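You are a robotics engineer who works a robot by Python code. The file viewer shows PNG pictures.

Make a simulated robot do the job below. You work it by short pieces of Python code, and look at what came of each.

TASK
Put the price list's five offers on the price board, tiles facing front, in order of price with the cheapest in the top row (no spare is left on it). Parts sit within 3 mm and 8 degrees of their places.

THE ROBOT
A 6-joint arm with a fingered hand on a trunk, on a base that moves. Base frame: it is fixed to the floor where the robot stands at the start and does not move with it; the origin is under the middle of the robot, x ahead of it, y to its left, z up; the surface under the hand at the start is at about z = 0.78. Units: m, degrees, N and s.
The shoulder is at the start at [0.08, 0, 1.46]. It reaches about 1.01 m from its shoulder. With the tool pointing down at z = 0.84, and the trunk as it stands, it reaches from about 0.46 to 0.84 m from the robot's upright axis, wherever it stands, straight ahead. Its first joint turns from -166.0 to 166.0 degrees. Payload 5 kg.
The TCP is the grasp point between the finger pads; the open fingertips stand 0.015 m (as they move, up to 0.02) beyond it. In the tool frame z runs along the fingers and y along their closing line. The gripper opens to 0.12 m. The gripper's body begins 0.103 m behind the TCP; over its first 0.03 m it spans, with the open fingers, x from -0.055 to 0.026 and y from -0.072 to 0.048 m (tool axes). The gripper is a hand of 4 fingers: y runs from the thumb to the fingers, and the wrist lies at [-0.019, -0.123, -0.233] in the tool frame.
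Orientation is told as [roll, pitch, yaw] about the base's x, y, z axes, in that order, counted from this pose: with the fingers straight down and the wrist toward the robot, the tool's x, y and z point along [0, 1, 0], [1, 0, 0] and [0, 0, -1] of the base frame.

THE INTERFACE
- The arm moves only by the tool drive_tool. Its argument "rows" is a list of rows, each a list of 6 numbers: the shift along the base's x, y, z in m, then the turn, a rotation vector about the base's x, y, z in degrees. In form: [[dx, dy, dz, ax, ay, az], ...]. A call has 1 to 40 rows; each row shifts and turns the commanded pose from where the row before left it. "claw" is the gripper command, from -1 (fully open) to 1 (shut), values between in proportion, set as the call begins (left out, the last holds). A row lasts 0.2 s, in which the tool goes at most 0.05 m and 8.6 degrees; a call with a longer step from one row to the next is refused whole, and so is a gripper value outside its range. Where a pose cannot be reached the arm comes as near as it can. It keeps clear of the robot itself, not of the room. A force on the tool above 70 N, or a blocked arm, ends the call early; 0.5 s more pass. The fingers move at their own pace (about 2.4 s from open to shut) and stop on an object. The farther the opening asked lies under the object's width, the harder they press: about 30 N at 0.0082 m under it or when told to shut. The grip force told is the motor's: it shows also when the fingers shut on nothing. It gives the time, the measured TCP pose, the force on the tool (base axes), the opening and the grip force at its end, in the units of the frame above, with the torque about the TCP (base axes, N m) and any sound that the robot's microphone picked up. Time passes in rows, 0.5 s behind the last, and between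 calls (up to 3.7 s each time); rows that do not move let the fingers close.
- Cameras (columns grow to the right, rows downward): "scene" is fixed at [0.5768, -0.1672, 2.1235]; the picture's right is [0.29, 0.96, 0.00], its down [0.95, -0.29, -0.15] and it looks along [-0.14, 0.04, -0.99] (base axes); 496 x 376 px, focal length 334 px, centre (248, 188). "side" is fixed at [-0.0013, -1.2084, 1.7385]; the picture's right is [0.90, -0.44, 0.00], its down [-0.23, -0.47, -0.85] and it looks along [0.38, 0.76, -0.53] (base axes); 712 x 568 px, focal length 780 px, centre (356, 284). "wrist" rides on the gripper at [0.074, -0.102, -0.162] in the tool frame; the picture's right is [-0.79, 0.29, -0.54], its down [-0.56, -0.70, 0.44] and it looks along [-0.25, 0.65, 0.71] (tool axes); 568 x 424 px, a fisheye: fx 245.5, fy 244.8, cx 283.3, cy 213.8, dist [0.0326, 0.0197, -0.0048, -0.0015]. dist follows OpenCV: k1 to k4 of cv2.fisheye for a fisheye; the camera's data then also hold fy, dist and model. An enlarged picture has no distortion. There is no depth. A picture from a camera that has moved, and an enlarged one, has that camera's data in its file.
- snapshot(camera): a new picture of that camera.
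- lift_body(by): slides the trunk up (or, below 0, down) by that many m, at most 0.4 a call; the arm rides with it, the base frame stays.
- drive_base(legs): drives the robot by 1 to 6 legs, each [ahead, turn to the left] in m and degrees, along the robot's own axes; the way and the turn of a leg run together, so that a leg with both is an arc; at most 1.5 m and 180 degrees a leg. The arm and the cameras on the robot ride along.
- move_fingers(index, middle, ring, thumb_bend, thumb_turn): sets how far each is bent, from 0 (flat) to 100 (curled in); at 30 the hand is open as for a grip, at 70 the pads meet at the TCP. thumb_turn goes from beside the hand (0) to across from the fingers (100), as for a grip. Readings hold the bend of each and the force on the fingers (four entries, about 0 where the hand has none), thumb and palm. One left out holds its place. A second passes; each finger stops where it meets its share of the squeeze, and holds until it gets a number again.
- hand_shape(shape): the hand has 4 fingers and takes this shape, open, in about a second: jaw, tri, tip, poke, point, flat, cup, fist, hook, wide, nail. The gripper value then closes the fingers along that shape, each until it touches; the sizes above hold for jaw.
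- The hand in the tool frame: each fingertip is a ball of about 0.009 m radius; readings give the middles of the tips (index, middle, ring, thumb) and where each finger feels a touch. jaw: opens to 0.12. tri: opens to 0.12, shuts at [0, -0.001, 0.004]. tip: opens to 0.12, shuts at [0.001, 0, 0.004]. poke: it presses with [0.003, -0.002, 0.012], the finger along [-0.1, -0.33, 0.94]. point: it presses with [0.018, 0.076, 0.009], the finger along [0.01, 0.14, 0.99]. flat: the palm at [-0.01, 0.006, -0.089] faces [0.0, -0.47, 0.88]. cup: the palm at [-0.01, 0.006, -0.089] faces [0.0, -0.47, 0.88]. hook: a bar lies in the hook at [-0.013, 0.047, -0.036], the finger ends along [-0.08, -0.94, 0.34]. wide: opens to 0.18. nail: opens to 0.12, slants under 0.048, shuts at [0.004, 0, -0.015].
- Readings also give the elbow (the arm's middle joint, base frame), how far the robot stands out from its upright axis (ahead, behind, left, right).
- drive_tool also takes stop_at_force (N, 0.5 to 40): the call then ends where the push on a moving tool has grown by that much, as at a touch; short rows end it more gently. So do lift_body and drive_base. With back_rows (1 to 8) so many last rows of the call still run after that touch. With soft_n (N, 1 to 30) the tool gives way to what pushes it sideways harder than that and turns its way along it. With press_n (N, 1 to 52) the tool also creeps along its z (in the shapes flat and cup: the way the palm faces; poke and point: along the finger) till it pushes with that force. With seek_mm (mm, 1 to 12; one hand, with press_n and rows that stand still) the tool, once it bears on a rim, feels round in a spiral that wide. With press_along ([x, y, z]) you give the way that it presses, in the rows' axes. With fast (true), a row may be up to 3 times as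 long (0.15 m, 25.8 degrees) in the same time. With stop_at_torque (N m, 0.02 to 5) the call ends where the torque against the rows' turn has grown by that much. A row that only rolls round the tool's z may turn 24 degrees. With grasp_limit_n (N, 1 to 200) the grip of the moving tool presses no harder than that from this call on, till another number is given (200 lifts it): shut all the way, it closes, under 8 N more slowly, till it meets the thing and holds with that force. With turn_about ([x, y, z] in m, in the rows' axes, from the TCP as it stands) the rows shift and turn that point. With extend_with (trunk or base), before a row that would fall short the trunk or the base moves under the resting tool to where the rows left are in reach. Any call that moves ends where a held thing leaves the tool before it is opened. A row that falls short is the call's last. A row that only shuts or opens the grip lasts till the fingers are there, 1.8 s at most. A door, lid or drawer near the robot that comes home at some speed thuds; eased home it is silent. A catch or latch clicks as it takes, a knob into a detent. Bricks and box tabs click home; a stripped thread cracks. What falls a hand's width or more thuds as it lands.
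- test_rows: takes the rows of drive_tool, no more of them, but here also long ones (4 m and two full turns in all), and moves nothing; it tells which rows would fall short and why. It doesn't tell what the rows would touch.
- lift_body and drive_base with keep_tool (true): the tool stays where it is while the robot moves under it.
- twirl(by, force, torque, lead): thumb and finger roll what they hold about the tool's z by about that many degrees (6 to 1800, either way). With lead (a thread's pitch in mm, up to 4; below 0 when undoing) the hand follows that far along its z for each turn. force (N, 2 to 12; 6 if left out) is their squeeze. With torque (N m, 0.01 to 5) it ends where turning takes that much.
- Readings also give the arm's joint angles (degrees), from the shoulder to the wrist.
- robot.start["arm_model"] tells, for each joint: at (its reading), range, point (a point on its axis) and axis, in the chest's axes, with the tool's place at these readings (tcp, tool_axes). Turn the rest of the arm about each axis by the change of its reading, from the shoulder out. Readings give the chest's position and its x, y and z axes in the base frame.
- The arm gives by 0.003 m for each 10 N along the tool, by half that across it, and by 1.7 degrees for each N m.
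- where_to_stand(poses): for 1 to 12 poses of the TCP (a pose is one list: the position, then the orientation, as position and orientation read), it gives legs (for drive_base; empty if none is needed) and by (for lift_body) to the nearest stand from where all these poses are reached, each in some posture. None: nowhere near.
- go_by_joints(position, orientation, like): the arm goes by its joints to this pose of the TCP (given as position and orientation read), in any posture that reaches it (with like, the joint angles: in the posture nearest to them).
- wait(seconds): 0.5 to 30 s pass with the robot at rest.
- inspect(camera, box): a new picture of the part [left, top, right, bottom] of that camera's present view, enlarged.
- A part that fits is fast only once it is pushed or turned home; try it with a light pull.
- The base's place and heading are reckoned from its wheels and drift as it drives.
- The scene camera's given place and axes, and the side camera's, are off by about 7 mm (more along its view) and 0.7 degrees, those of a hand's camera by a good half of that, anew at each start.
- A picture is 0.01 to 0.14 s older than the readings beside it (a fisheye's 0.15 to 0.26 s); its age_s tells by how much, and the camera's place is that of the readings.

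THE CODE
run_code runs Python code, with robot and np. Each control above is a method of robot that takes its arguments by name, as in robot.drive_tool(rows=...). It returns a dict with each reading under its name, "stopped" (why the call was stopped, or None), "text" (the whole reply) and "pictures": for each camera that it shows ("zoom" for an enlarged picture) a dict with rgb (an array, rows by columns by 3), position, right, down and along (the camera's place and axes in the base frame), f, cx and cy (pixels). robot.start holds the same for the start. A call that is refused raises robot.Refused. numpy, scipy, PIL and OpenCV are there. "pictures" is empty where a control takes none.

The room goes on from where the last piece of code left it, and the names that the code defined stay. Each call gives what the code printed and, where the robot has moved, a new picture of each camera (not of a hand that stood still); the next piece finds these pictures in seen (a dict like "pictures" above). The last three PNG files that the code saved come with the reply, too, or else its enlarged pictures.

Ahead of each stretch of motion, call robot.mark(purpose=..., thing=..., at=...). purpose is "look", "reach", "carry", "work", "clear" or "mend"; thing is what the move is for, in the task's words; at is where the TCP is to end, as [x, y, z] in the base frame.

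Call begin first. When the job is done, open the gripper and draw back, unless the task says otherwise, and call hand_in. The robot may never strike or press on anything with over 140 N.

Request:
begin()

```text
The code runs in /workdir/runs/start0.
clock: 0.0
position: [0.714, 0.0483, 1.254]
orientation: [0.0, 0.0, 0.0]
force: [-0.5, 0.0, 0.5]
moment: [0.03, -0.04, -0.03]
grip_width: 0.1198
finger_force: 0.0
shape: jaw
bend: [30.0, 30.0, 30.0, 30.0, 97.0]
finger forces: [0.0, 0.0, 0.0, 0.1, 0.0, 0.0]
fingertips: [[0.0079, 0.0669, 0.0045], [-0.0135, 0.0693, 0.0049], [-0.036, 0.0695, 0.0], [0.0004, -0.0689, 0.0019]]
joint angles: [-3.2, 45.8, 0.0, 106.5, -2.1, -115.2, 1.7]
elbow: [0.3966, 0.0182, 1.2029]
trunk travel left (down, up): [-0.739, 0.101]
robot x, y, heading: [0.0016, 0.0004, -0.0]
stands out: [0.806, 0.296, 0.338, 0.338]
chest position: [-0.0006, -0.0008, 1.4606]
chest axes: [[1.0, 0.0, -0.0001], [0.0, 1.0, 0.0], [0.0001, 0.0, 1.0]]
at 0 s; pictures: scene, wrist, side
```

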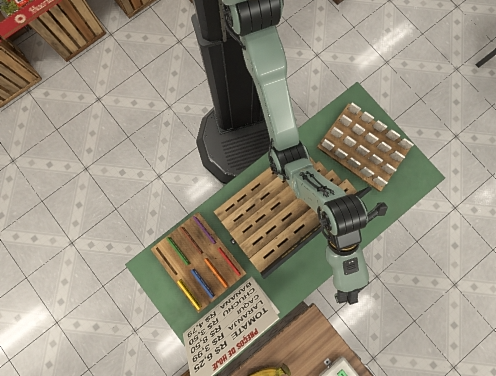

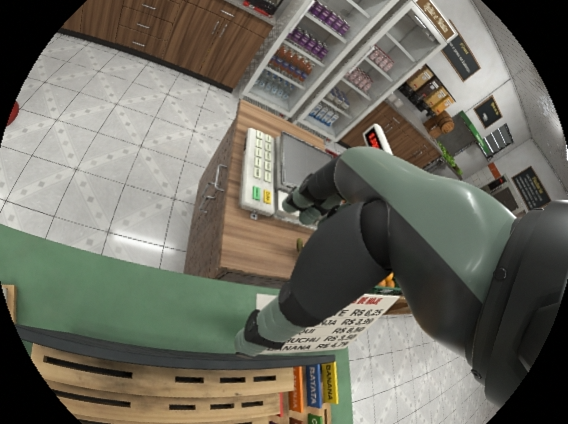

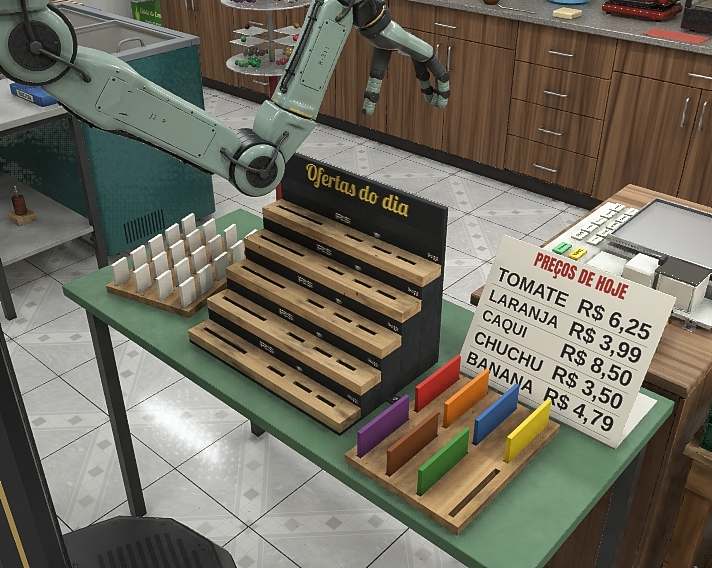

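```python
import json
from PIL import Image
print({k:(v if k not in('pictures',) else None) for k,v in robot.start.items()})
for c,p in robot.start['pictures'].items():
    print(c,{k:v for k,v in p.items() if k!='rgb'})
def sv(p,name):
    Image.fromarray(np.asarray(p['rgb']).astype(np.uint8)).save(name)
r=robot.inspect(camera='side',box=[90,190,280,330]); z1=r['pictures']['zoom']; sv(z1,'a.png')
print({k:v for k,v in z1.items() if k!='rgb'}, z1['rgb'].shape)
r=robot.inspect(camera='side',box=[170,140,470,440]); z2=r['pictures']['zoom']; sv(z2,'b.png')
r=robot.inspect(camera='side',box=[330,330,580,540]); z3=r['pictures']['zoom']; sv(z3,'c.png')
```

```text
{'stopped': None, 'text': 'clock: 0.0\nposition: [0.714, 0.0483, 1.254]\norientation: [0.0, 0.0, 0.0]\nforce: [-0.5, 0.0, 0.5]\nmoment: [0.03, -0.04, -0.03]\ngrip_width: 0.1198\nfinger_force: 0.0\nshape: jaw\nbend: [30.0, 30.0, 30.0, 30.0, 97.0]\nfinger forces: [0.0, 0.0, 0.0, 0.1, 0.0, 0.0]\nfingertips: [[0.0079, 0.0669, 0.0045], [-0.0135, 0.0693, 0.0049], [-0.036, 0.0695, 0.0], [0.0004, -0.0689, 0.0019]]\njoint angles: [-3.2, 45.8, 0.0, 106.5, -2.1, -115.2, 1.7]\nelbow: [0.3966, 0.0182, 1.2029]\ntrunk travel left (down, up): [-0.739, 0.101]\nrobot x, y, heading: [0.0016, 0.0004, -0.0]\nstands out: [0.806, 0.296, 0.338, 0.338]\nchest position: [-0.0006, -0.0008, 1.4606]\nchest axes: [[1.0, 0.0, -0.0001], [0.0, 1.0, 0.0], [0.0001, 0.0, 1.0]]', 'clock': 0.0, 'position': [0.714, 0.0483, 1.254], 'orientation': [0.0, 0.0, 0.0], 'force': [-0.5, 0.0, 0.5], 'moment': [0.03, -0.04, -0.03], 'grip_width': 0.1198, 'finger_force': 0.0, 'shape': 'jaw', 'bend': [30.0, 30.0, 30.0, 30.0, 97.0], 'finger forces': [0.0, 0.0, 0.0, 0.1, 0.0, 0.0], 'fingertips': [[0.0079, 0.0669, 0.0045], [-0.0135, 0.0693, 0.0049], [-0.036, 0.0695, 0.0],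 [0.0004, -0.0689, 0.0019]], 'joint angles': [-3.2, 45.8, 0.0, 106.5, -2.1, -115.2, 1.7], 'elbow': [0.3966, 0.0182, 1.2029], 'trunk travel left (down, up)': [-0.739, 0.101], 'robot x, y, heading': [0.0016, 0.0004, -0.0], 'stands out': [0.806, 0.296, 0.338, 0.338], 'chest position': [-0.0006, -0.0008, 1.4606], 'chest axes': [[1.0, 0.0, -0.0001], [0.0, 1.0, 0.0], [0.0001, 0.0, 1.0]], 'pictures': None, 'arm_model': {'at': [-3.22, 45.78, 0.0, 106.5, -2.13, -115.17, 1.68], 'range': [[-164.0, 164.0], [-66.0, 124.0], [0.0, 0.0], [2.0, 147.0], [-164.0, 164.0], [-115.0, 115.0], [-172.0, 172.0]], 'point': [[0.0798, 0.0, 0.1051], [0.0798, 0.0, 0.0001], [0.1672, 0.0049, -0.0851], [0.3981, 0.0179, -0.2561], [0.4828, 0.0226, -0.1778], [0.5901, 0.0287, 0.0268], [0.6324, 0.0287, -0.029]], 'axis': [[0.0001, 0.0, -1.0], [0.0561, -0.9984, 0.0], [0.0, 0.0, 0.0], [0.0561, -0.9984, 0.0], [0.4643, 0.0261, 0.8853], [0.0233, -0.9996, 0.0172], [0.6039, 0.0003, -0.7971]], 'slides': [False, False, False, False, False, False, False], 'tcp': [0.7137, 0.0482, -0.2058], 'tool_axes': [[0.0001, 1.0, 0.0005], [1.0, -0.0001, 0.0026], [0.0026, 0.0005, -1.0]]}}
scene {'position': array([ 0.5768, -0.1672,  2.1235]), 'right': array([0.2939, 0.9558, 0.    ]), 'down': array([ 0.9452, -0.2906, -0.1488]), 'along': array([-0.1422,  0.0437, -0.9889]), 'f': 334.2, 'cx': 248.0, 'cy': 188.0, 'age_s': 0.115}
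wrist {'position': array([0.6128, 0.1215, 1.4143]), 'right': array([ 0.2859, -0.7892,  0.5436]), 'down': array([-0.7008, -0.5591, -0.443 ]), 'along': array([ 0.6536, -0.2542, -0.7129]), 'f': 245.5, 'cx': 283.3, 'cy': 213.8, 'fy': 244.8, 'dist': array([ 0.0326,  0.0197, -0.0048, -0.0015]), 'model': 'fisheye', 'age_s': 0.227}
side {'position': array([-1.3000e-03, -1.2084e+00,  1.7385e+00]), 'right': array([ 0.8965, -0.4431,  0.    ]), 'down': array([-0.2344, -0.4742, -0.8486]), 'along': array([ 0.376 ,  0.7608, -0.529 ]), 'f': 780.3, 'cx': 356.0, 'cy': 284.0, 'age_s': 0.091}
{'position': array([-1.3000e-03, -1.2084e+00,  1.7385e+00]), 'right': array([ 0.8965, -0.4431,  0.    ]), 'down': array([-0.2344, -0.4742, -0.8486]), 'along': array([ 0.376 ,  0.7608, -0.529 ]), 'f': 2924.0, 'cx': 996.8, 'cy': 373.9, 'age_s': 0.091} (568, 712, 3)
at 0 s; pictures: a.png, b.png, c.png
```

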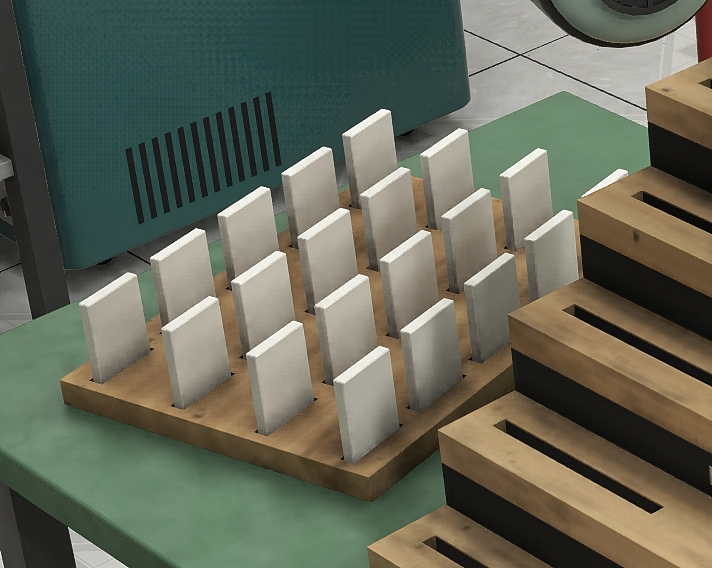

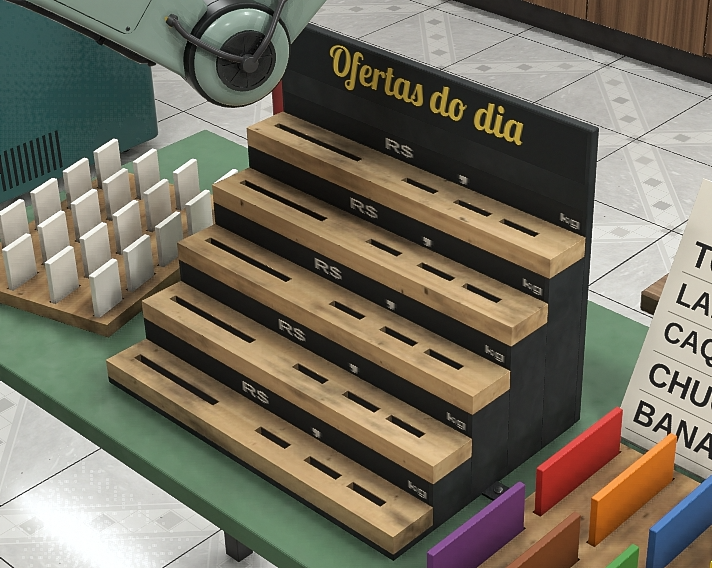

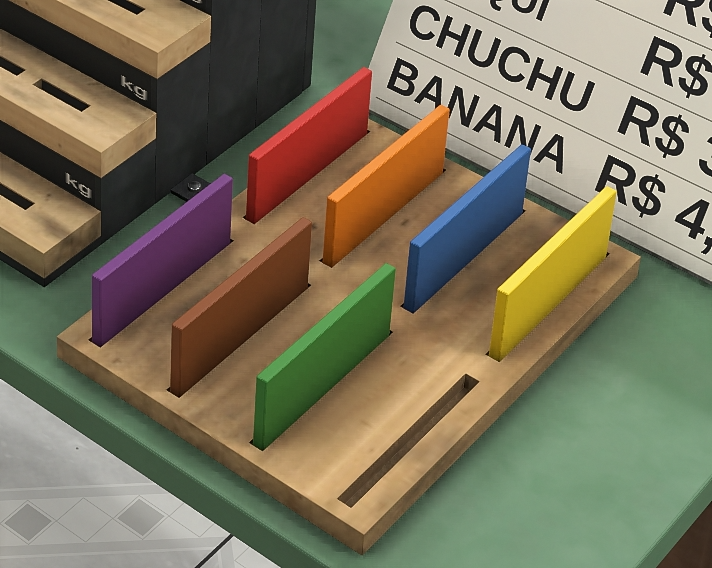

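```python
r=robot.inspect(camera='scene',box=[310,85,430,200]); s1=r['pictures']['zoom']; sv(s1,'a.png')
print({k:v for k,v in s1.items() if k!='rgb'}, s1['rgb'].shape)
r=robot.inspect(camera='scene',box=[140,200,270,320]); s2=r['pictures']['zoom']; sv(s2,'b.png')
r=robot.inspect(camera='side',box=[450,225,690,455]); s3=r['pictures']['zoom']; sv(s3,'c.png')
```

```text
{'position': array([ 0.5768, -0.1672,  2.1235]), 'right': array([0.2939, 0.9558, 0.    ]), 'down': array([ 0.9452, -0.2906, -0.1488]), 'along': array([-0.1422,  0.0437, -0.9889]), 'f': 1092.5, 'cx': -150.9, 'cy': 336.8, 'age_s': 0.115} (376, 496, 3)
at 0 s; pictures: a.png, b.png, c.png
```

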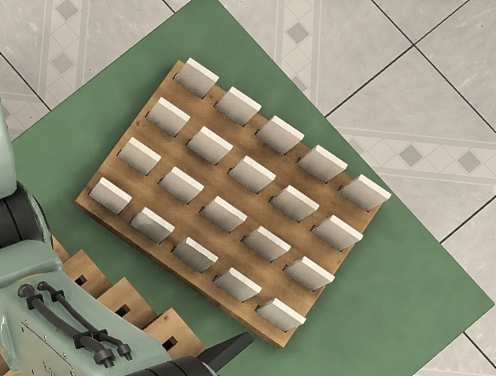

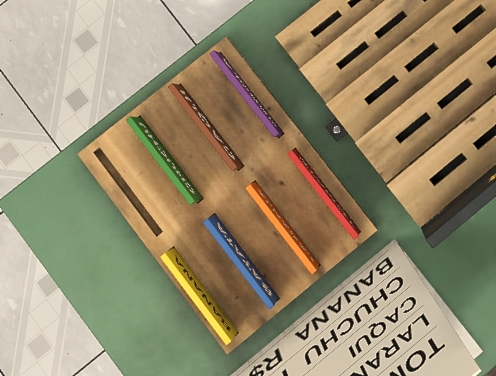

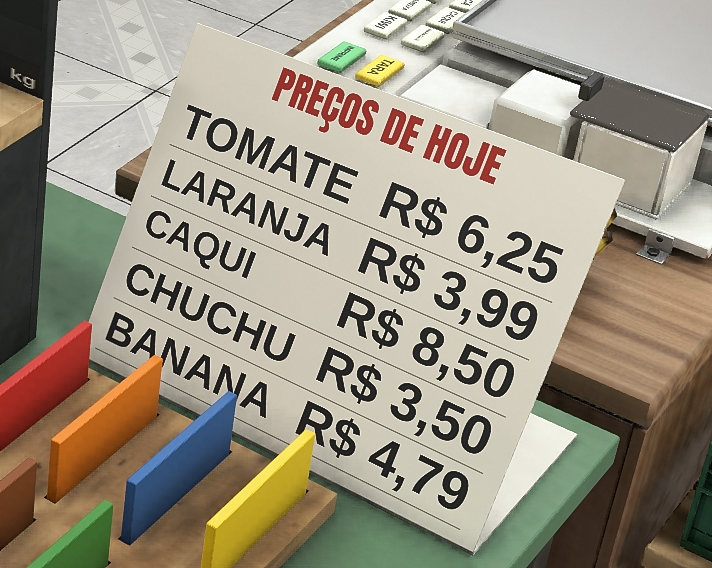

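```python
r=robot.inspect(camera='scene',box=[200,140,370,290]); s4=r['pictures']['zoom']; sv(s4,'a.png')
r=robot.inspect(camera='wrist',box=[250,330,370,424]); s5=r['pictures']['zoom']; sv(s5,'b.png')
print({k:v for k,v in s5.items() if k!='rgb'}, s5['rgb'].shape)
r=robot.inspect(camera='wrist',box=[0,250,300,424]); s6=r['pictures']['zoom']; sv(s6,'c.png')
```

```text
{'position': array([0.6128, 0.1215, 1.4143]), 'right': array([ 0.2859, -0.7892,  0.5436]), 'down': array([-0.7008, -0.5591, -0.443 ]), 'along': array([ 0.6536, -0.2542, -0.7129]), 'f': 872.0, 'cx': 152.8, 'cy': -443.4, 'age_s': 0.227} (568, 568, 3)
at 0 s; pictures: a.png, b.png, c.png
```

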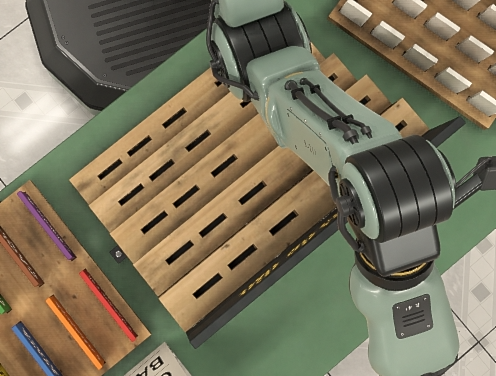

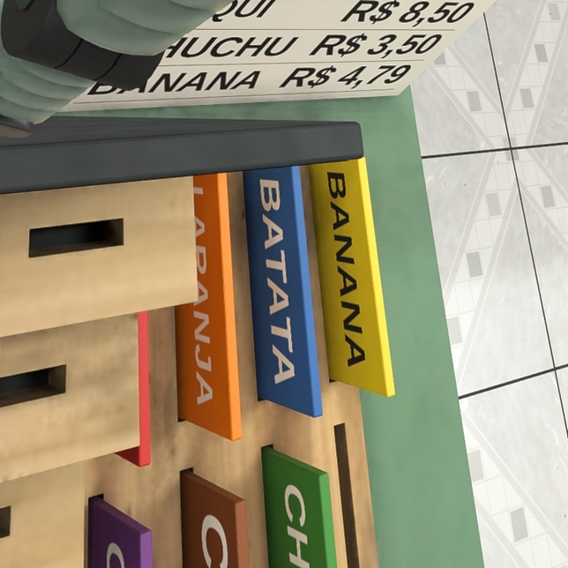

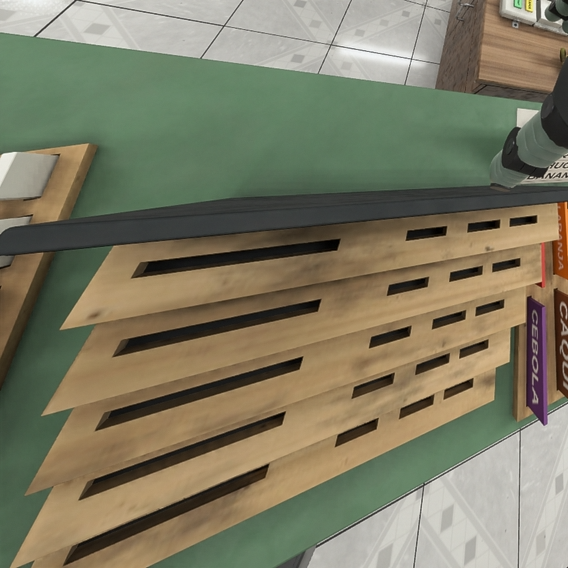

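```python
import cv2, pickle, os
print(os.getcwd())
def mosaic(cam,box,S=6):
    p0=robot.start['pictures'][cam]; H,W=p0['rgb'].shape[:2]
    l,t,r_,b=box
    out=np.zeros((int((b-t)*S),int((r_-l)*S),3),np.uint8)
    w=W/S; h=H/S
    nx=int(np.ceil((r_-l)/(w-3))); ny=int(np.ceil((b-t)/(h-3)))
    F=p0['f']*S; CX=(p0['cx']-l)*S; CY=(p0['cy']-t)*S
    for j in range(ny):
        for i in range(nx):
            x0=min(l+i*(w-3)-1,W-w); y0=min(t+j*(h-3)-1,H-h); x0=max(x0,0); y0=max(y0,0)
            z=robot.inspect(camera=cam,box=[x0,y0,x0+w,y0+h])['pictures']['zoom']
            s=F/z['f']
            M=np.array([[s,0,CX-0.5-s*(z['cx']-0.5)],[0,s,CY-0.5-s*(z['cy']-0.5)]])
            im=cv2.warpAffine(np.asarray(z['rgb']).astype(np.uint8),M,out.shape[1::-1],flags=cv2.INTER_CUBIC)
            m=np.zeros((H,W),np.uint8); m[2:-2,2:-2]=1
            m=cv2.warpAffine(m,M,out.shape[1::-1],flags=cv2.INTER_NEAREST)
            out[m>0]=im[m>0]
    return dict(rgb=out,position=np.array(p0['position']),right=np.array(p0['right']),down=np.array(p0['down']),along=np.array(p0['along']),f=F,cx=CX,cy=CY)
Msc=mosaic('scene',[115,70,455,376]); Msd=mosaic('side',[50,0,690,568])
pickle.dump((Msc,Msd),open('mos0.pkl','wb'))
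sv(Msc,'Msc.png'); sv(Msd,'Msd.png'); print(Msc['rgb'].shape,Msd['rgb'].shape)
```

```text
/workdir/runs/start0
(1836, 2040, 3) (3408, 3840, 3)
at 0 s; pictures: none, as the robot has not moved
```

```python
from PIL import ImageDraw
def crop(p,box,name,scale=1.0,step=50,pts=None,lines=None):
    l,t,r_,b=box
    im=Image.fromarray(np.asarray(p['rgb']).astype(np.uint8)).crop(box)
    im=im.resize((int((r_-l)*scale),int((b-t)*scale)),Image.BICUBIC)
    d=ImageDraw.Draw(im)
    if step:
        for x in range((l//step+1)*step,r_,step):
            d.line([((x-l)*scale,0),((x-l)*scale,8)],fill=(255,255,0)); d.text(((x-l)*scale+2,8),str(x),fill=(255,255,0))
        for y in range((t//step+1)*step,b,step):
            d.line([(0,(y-t)*scale),(8,(y-t)*scale)],fill=(255,255,0)); d.text((10,(y-t)*scale-5),str(y),fill=(255,255,0))
    if pts is not None:
        for q in pts:
            x,y=(q[0]-l)*scale,(q[1]-t)*scale
            d.ellipse([x-2,y-2,x+2,y+2],outline=(255,0,0))
    if lines is not None:
        for a,b2 in lines:
            d.line([((a[0]-l)*scale,(a[1]-t)*scale),((b2[0]-l)*scale,(b2[1]-t)*scale)],fill=(0,255,255))
    im.save(name)
crop(Msc,(0,0,2040,1836),'a.png',0.6,200)
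crop(Msd,(0,700,3840,3408),'b.png',0.35,200)
```

```text
at 0 s; pictures: a.png, b.png
```

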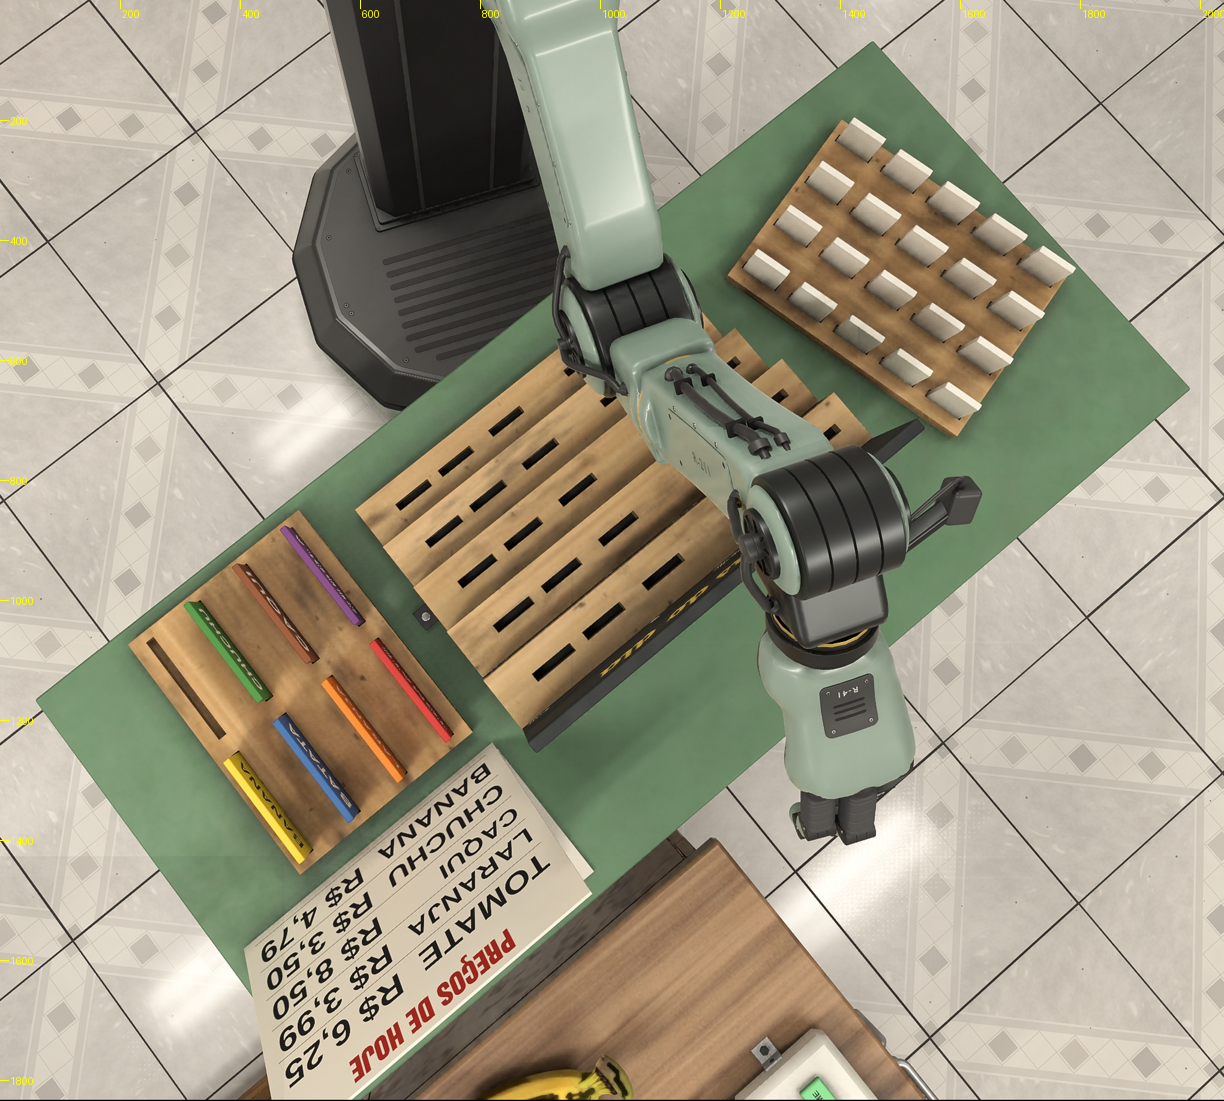

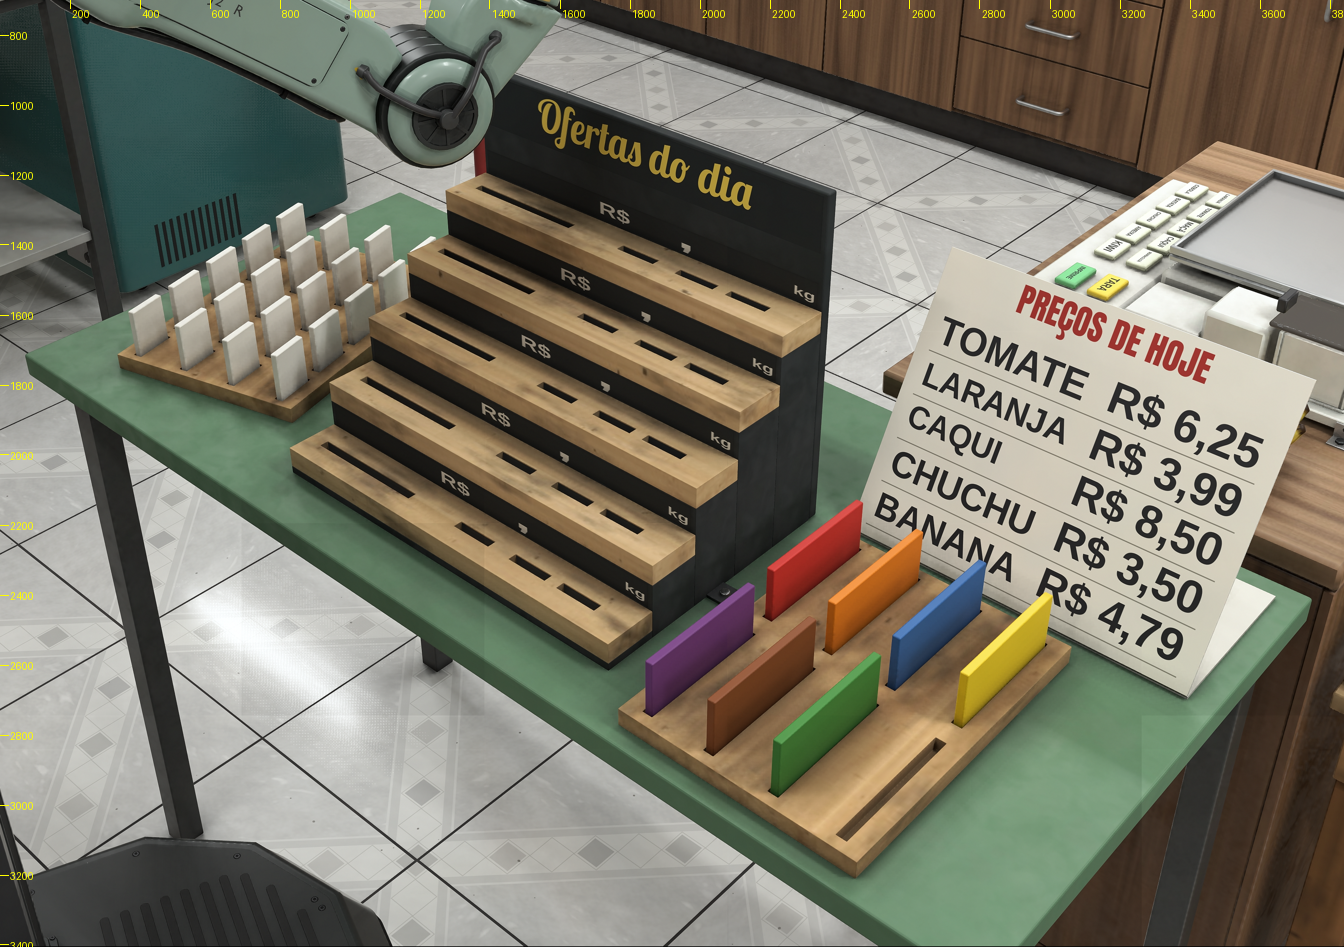

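```python
crop(Msc,(560,560,1260,1260),'a.png',1.6,50)
crop(Msd,(1200,1300,2400,2650),'b.png',0.9,100)
crop(Msd,(750,850,1750,2200),'c.png',0.9,100)
```

```text
at 0 s; pictures: a.png, b.png, c.png
```

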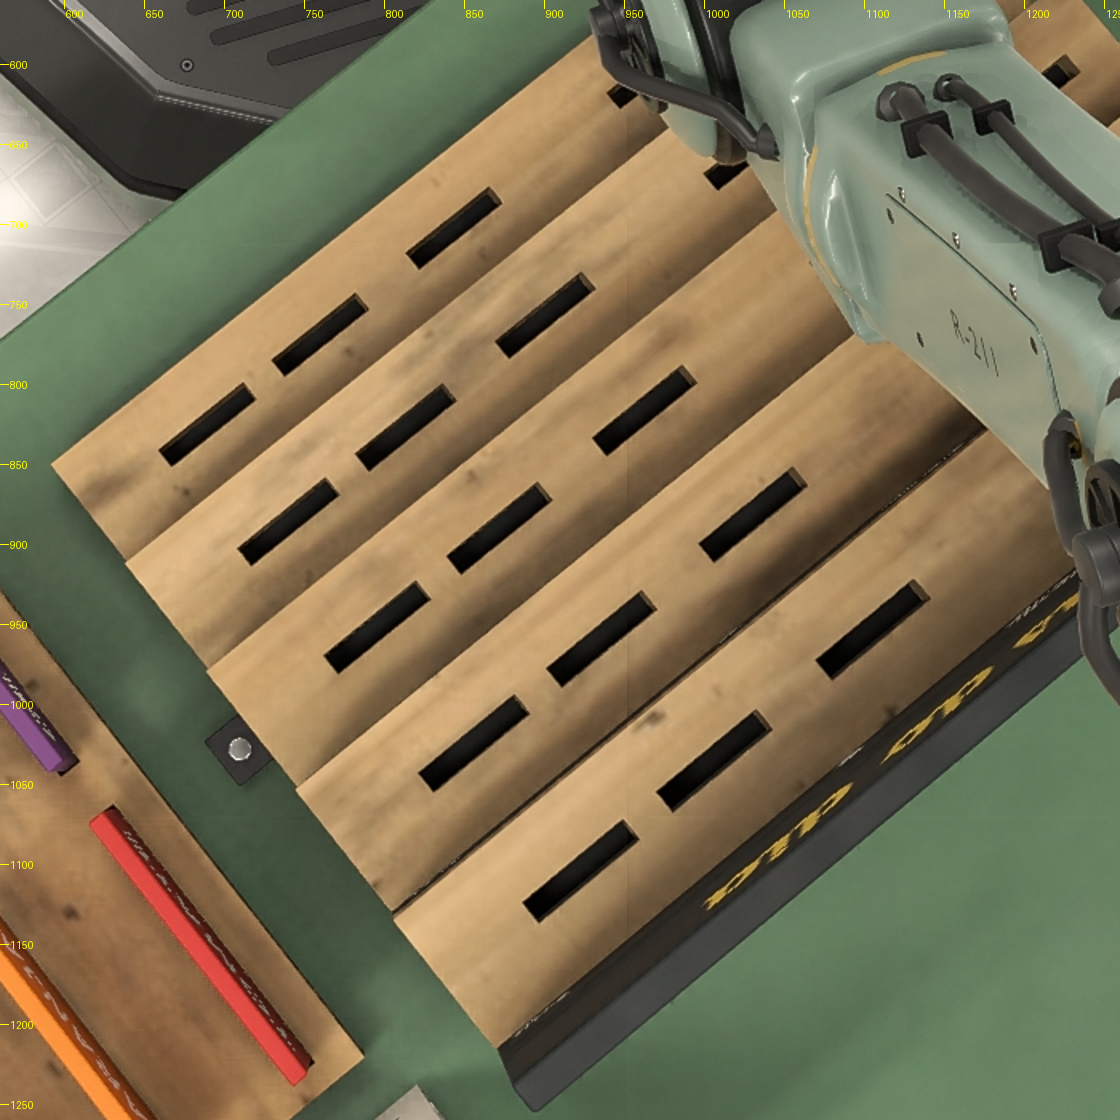

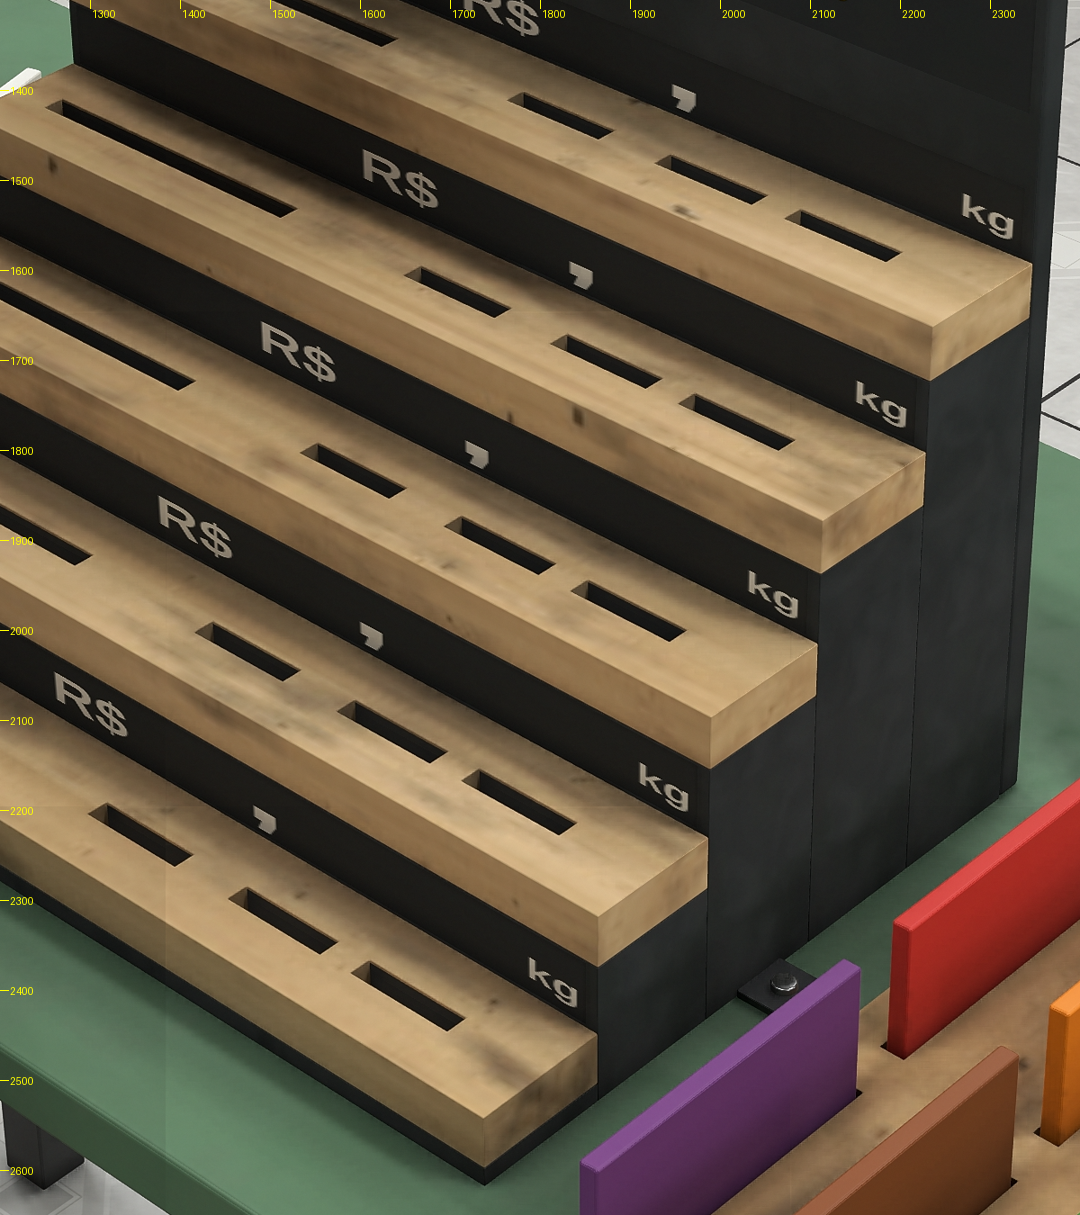

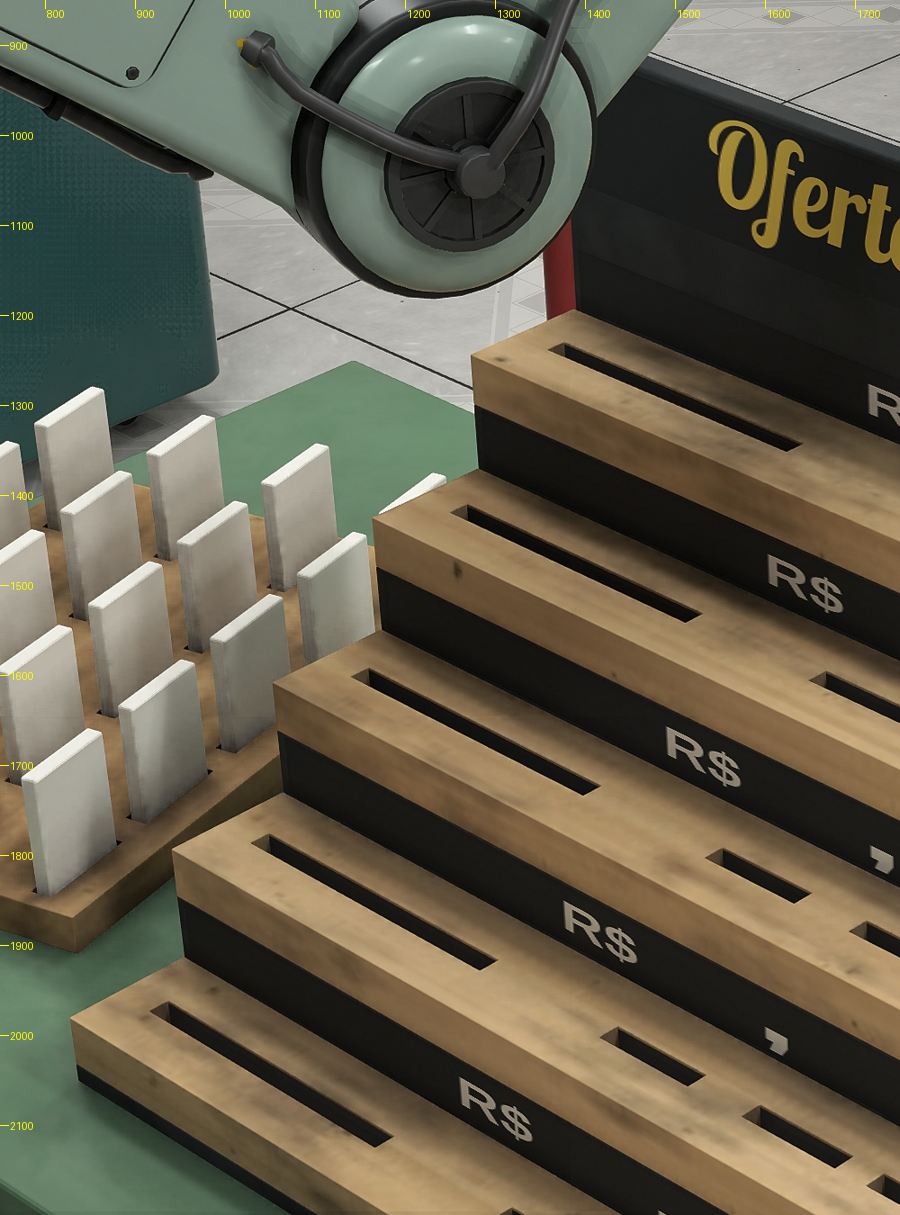

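```python
crop(Msc,(1180,160,1830,760),'a.png',1.8,50)
crop(Msd,(300,1230,1300,1950),'b.png',1.25,100)
```

```text
at 0 s; pictures: a.png, b.png
```

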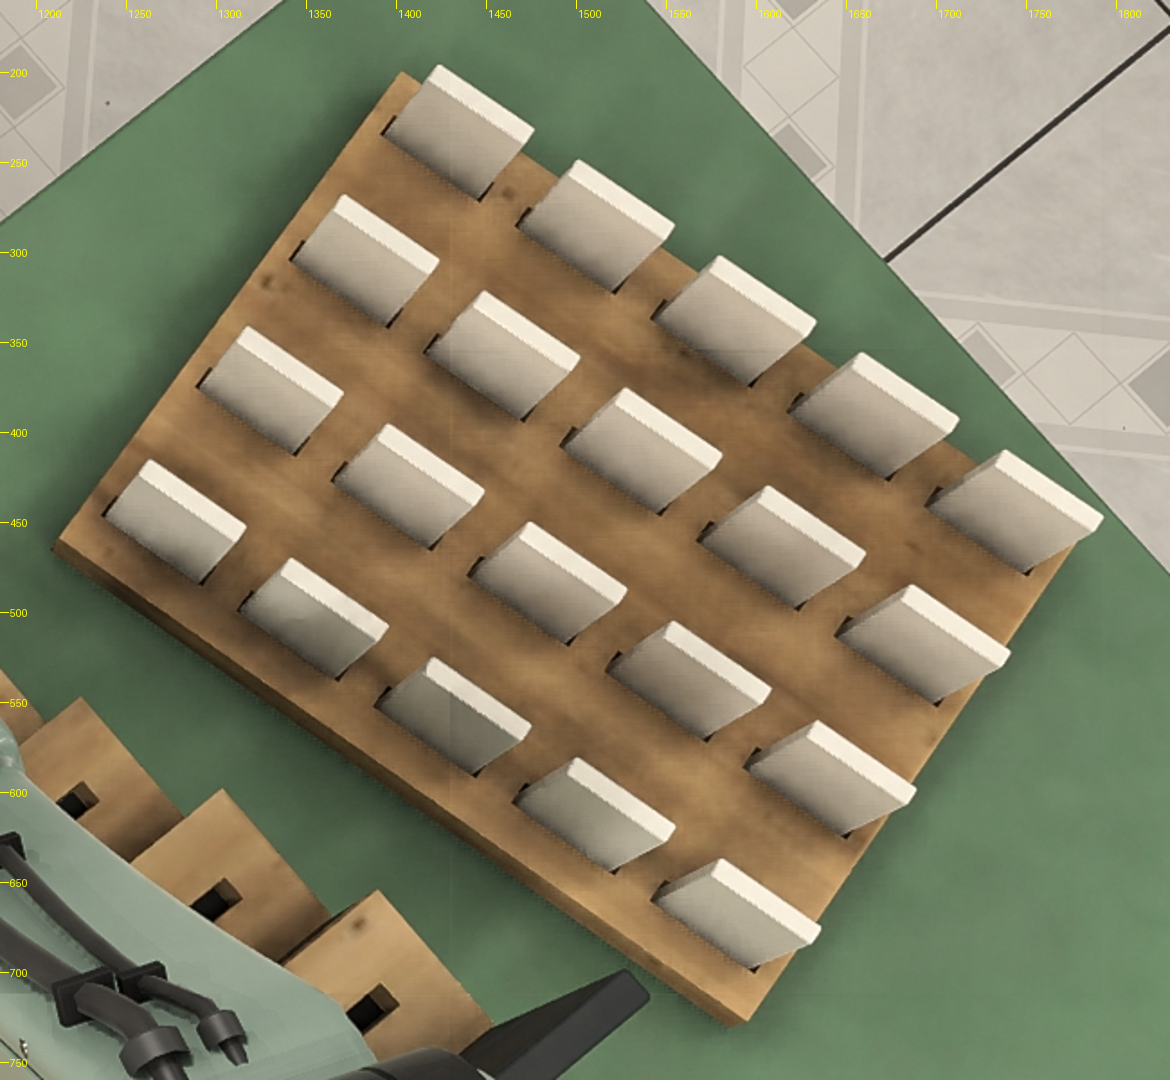

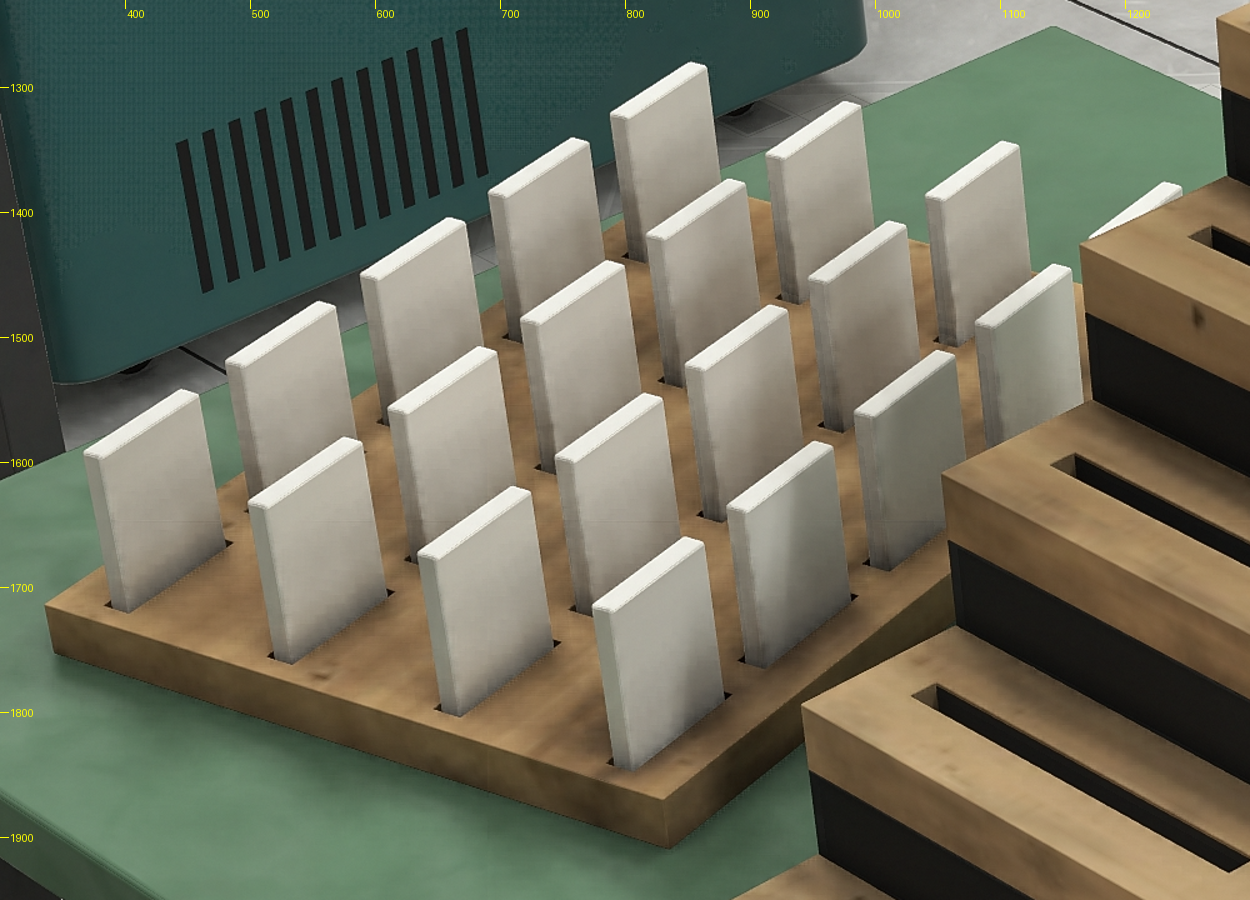

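```python
crop(Msc,(180,820,820,1480),'a2.png',1.7,50)
crop(Msd,(1730,2080,3100,3240),'b2.png',0.9,100)
```

```text
at 0 s; pictures: a2.png, b2.png
```

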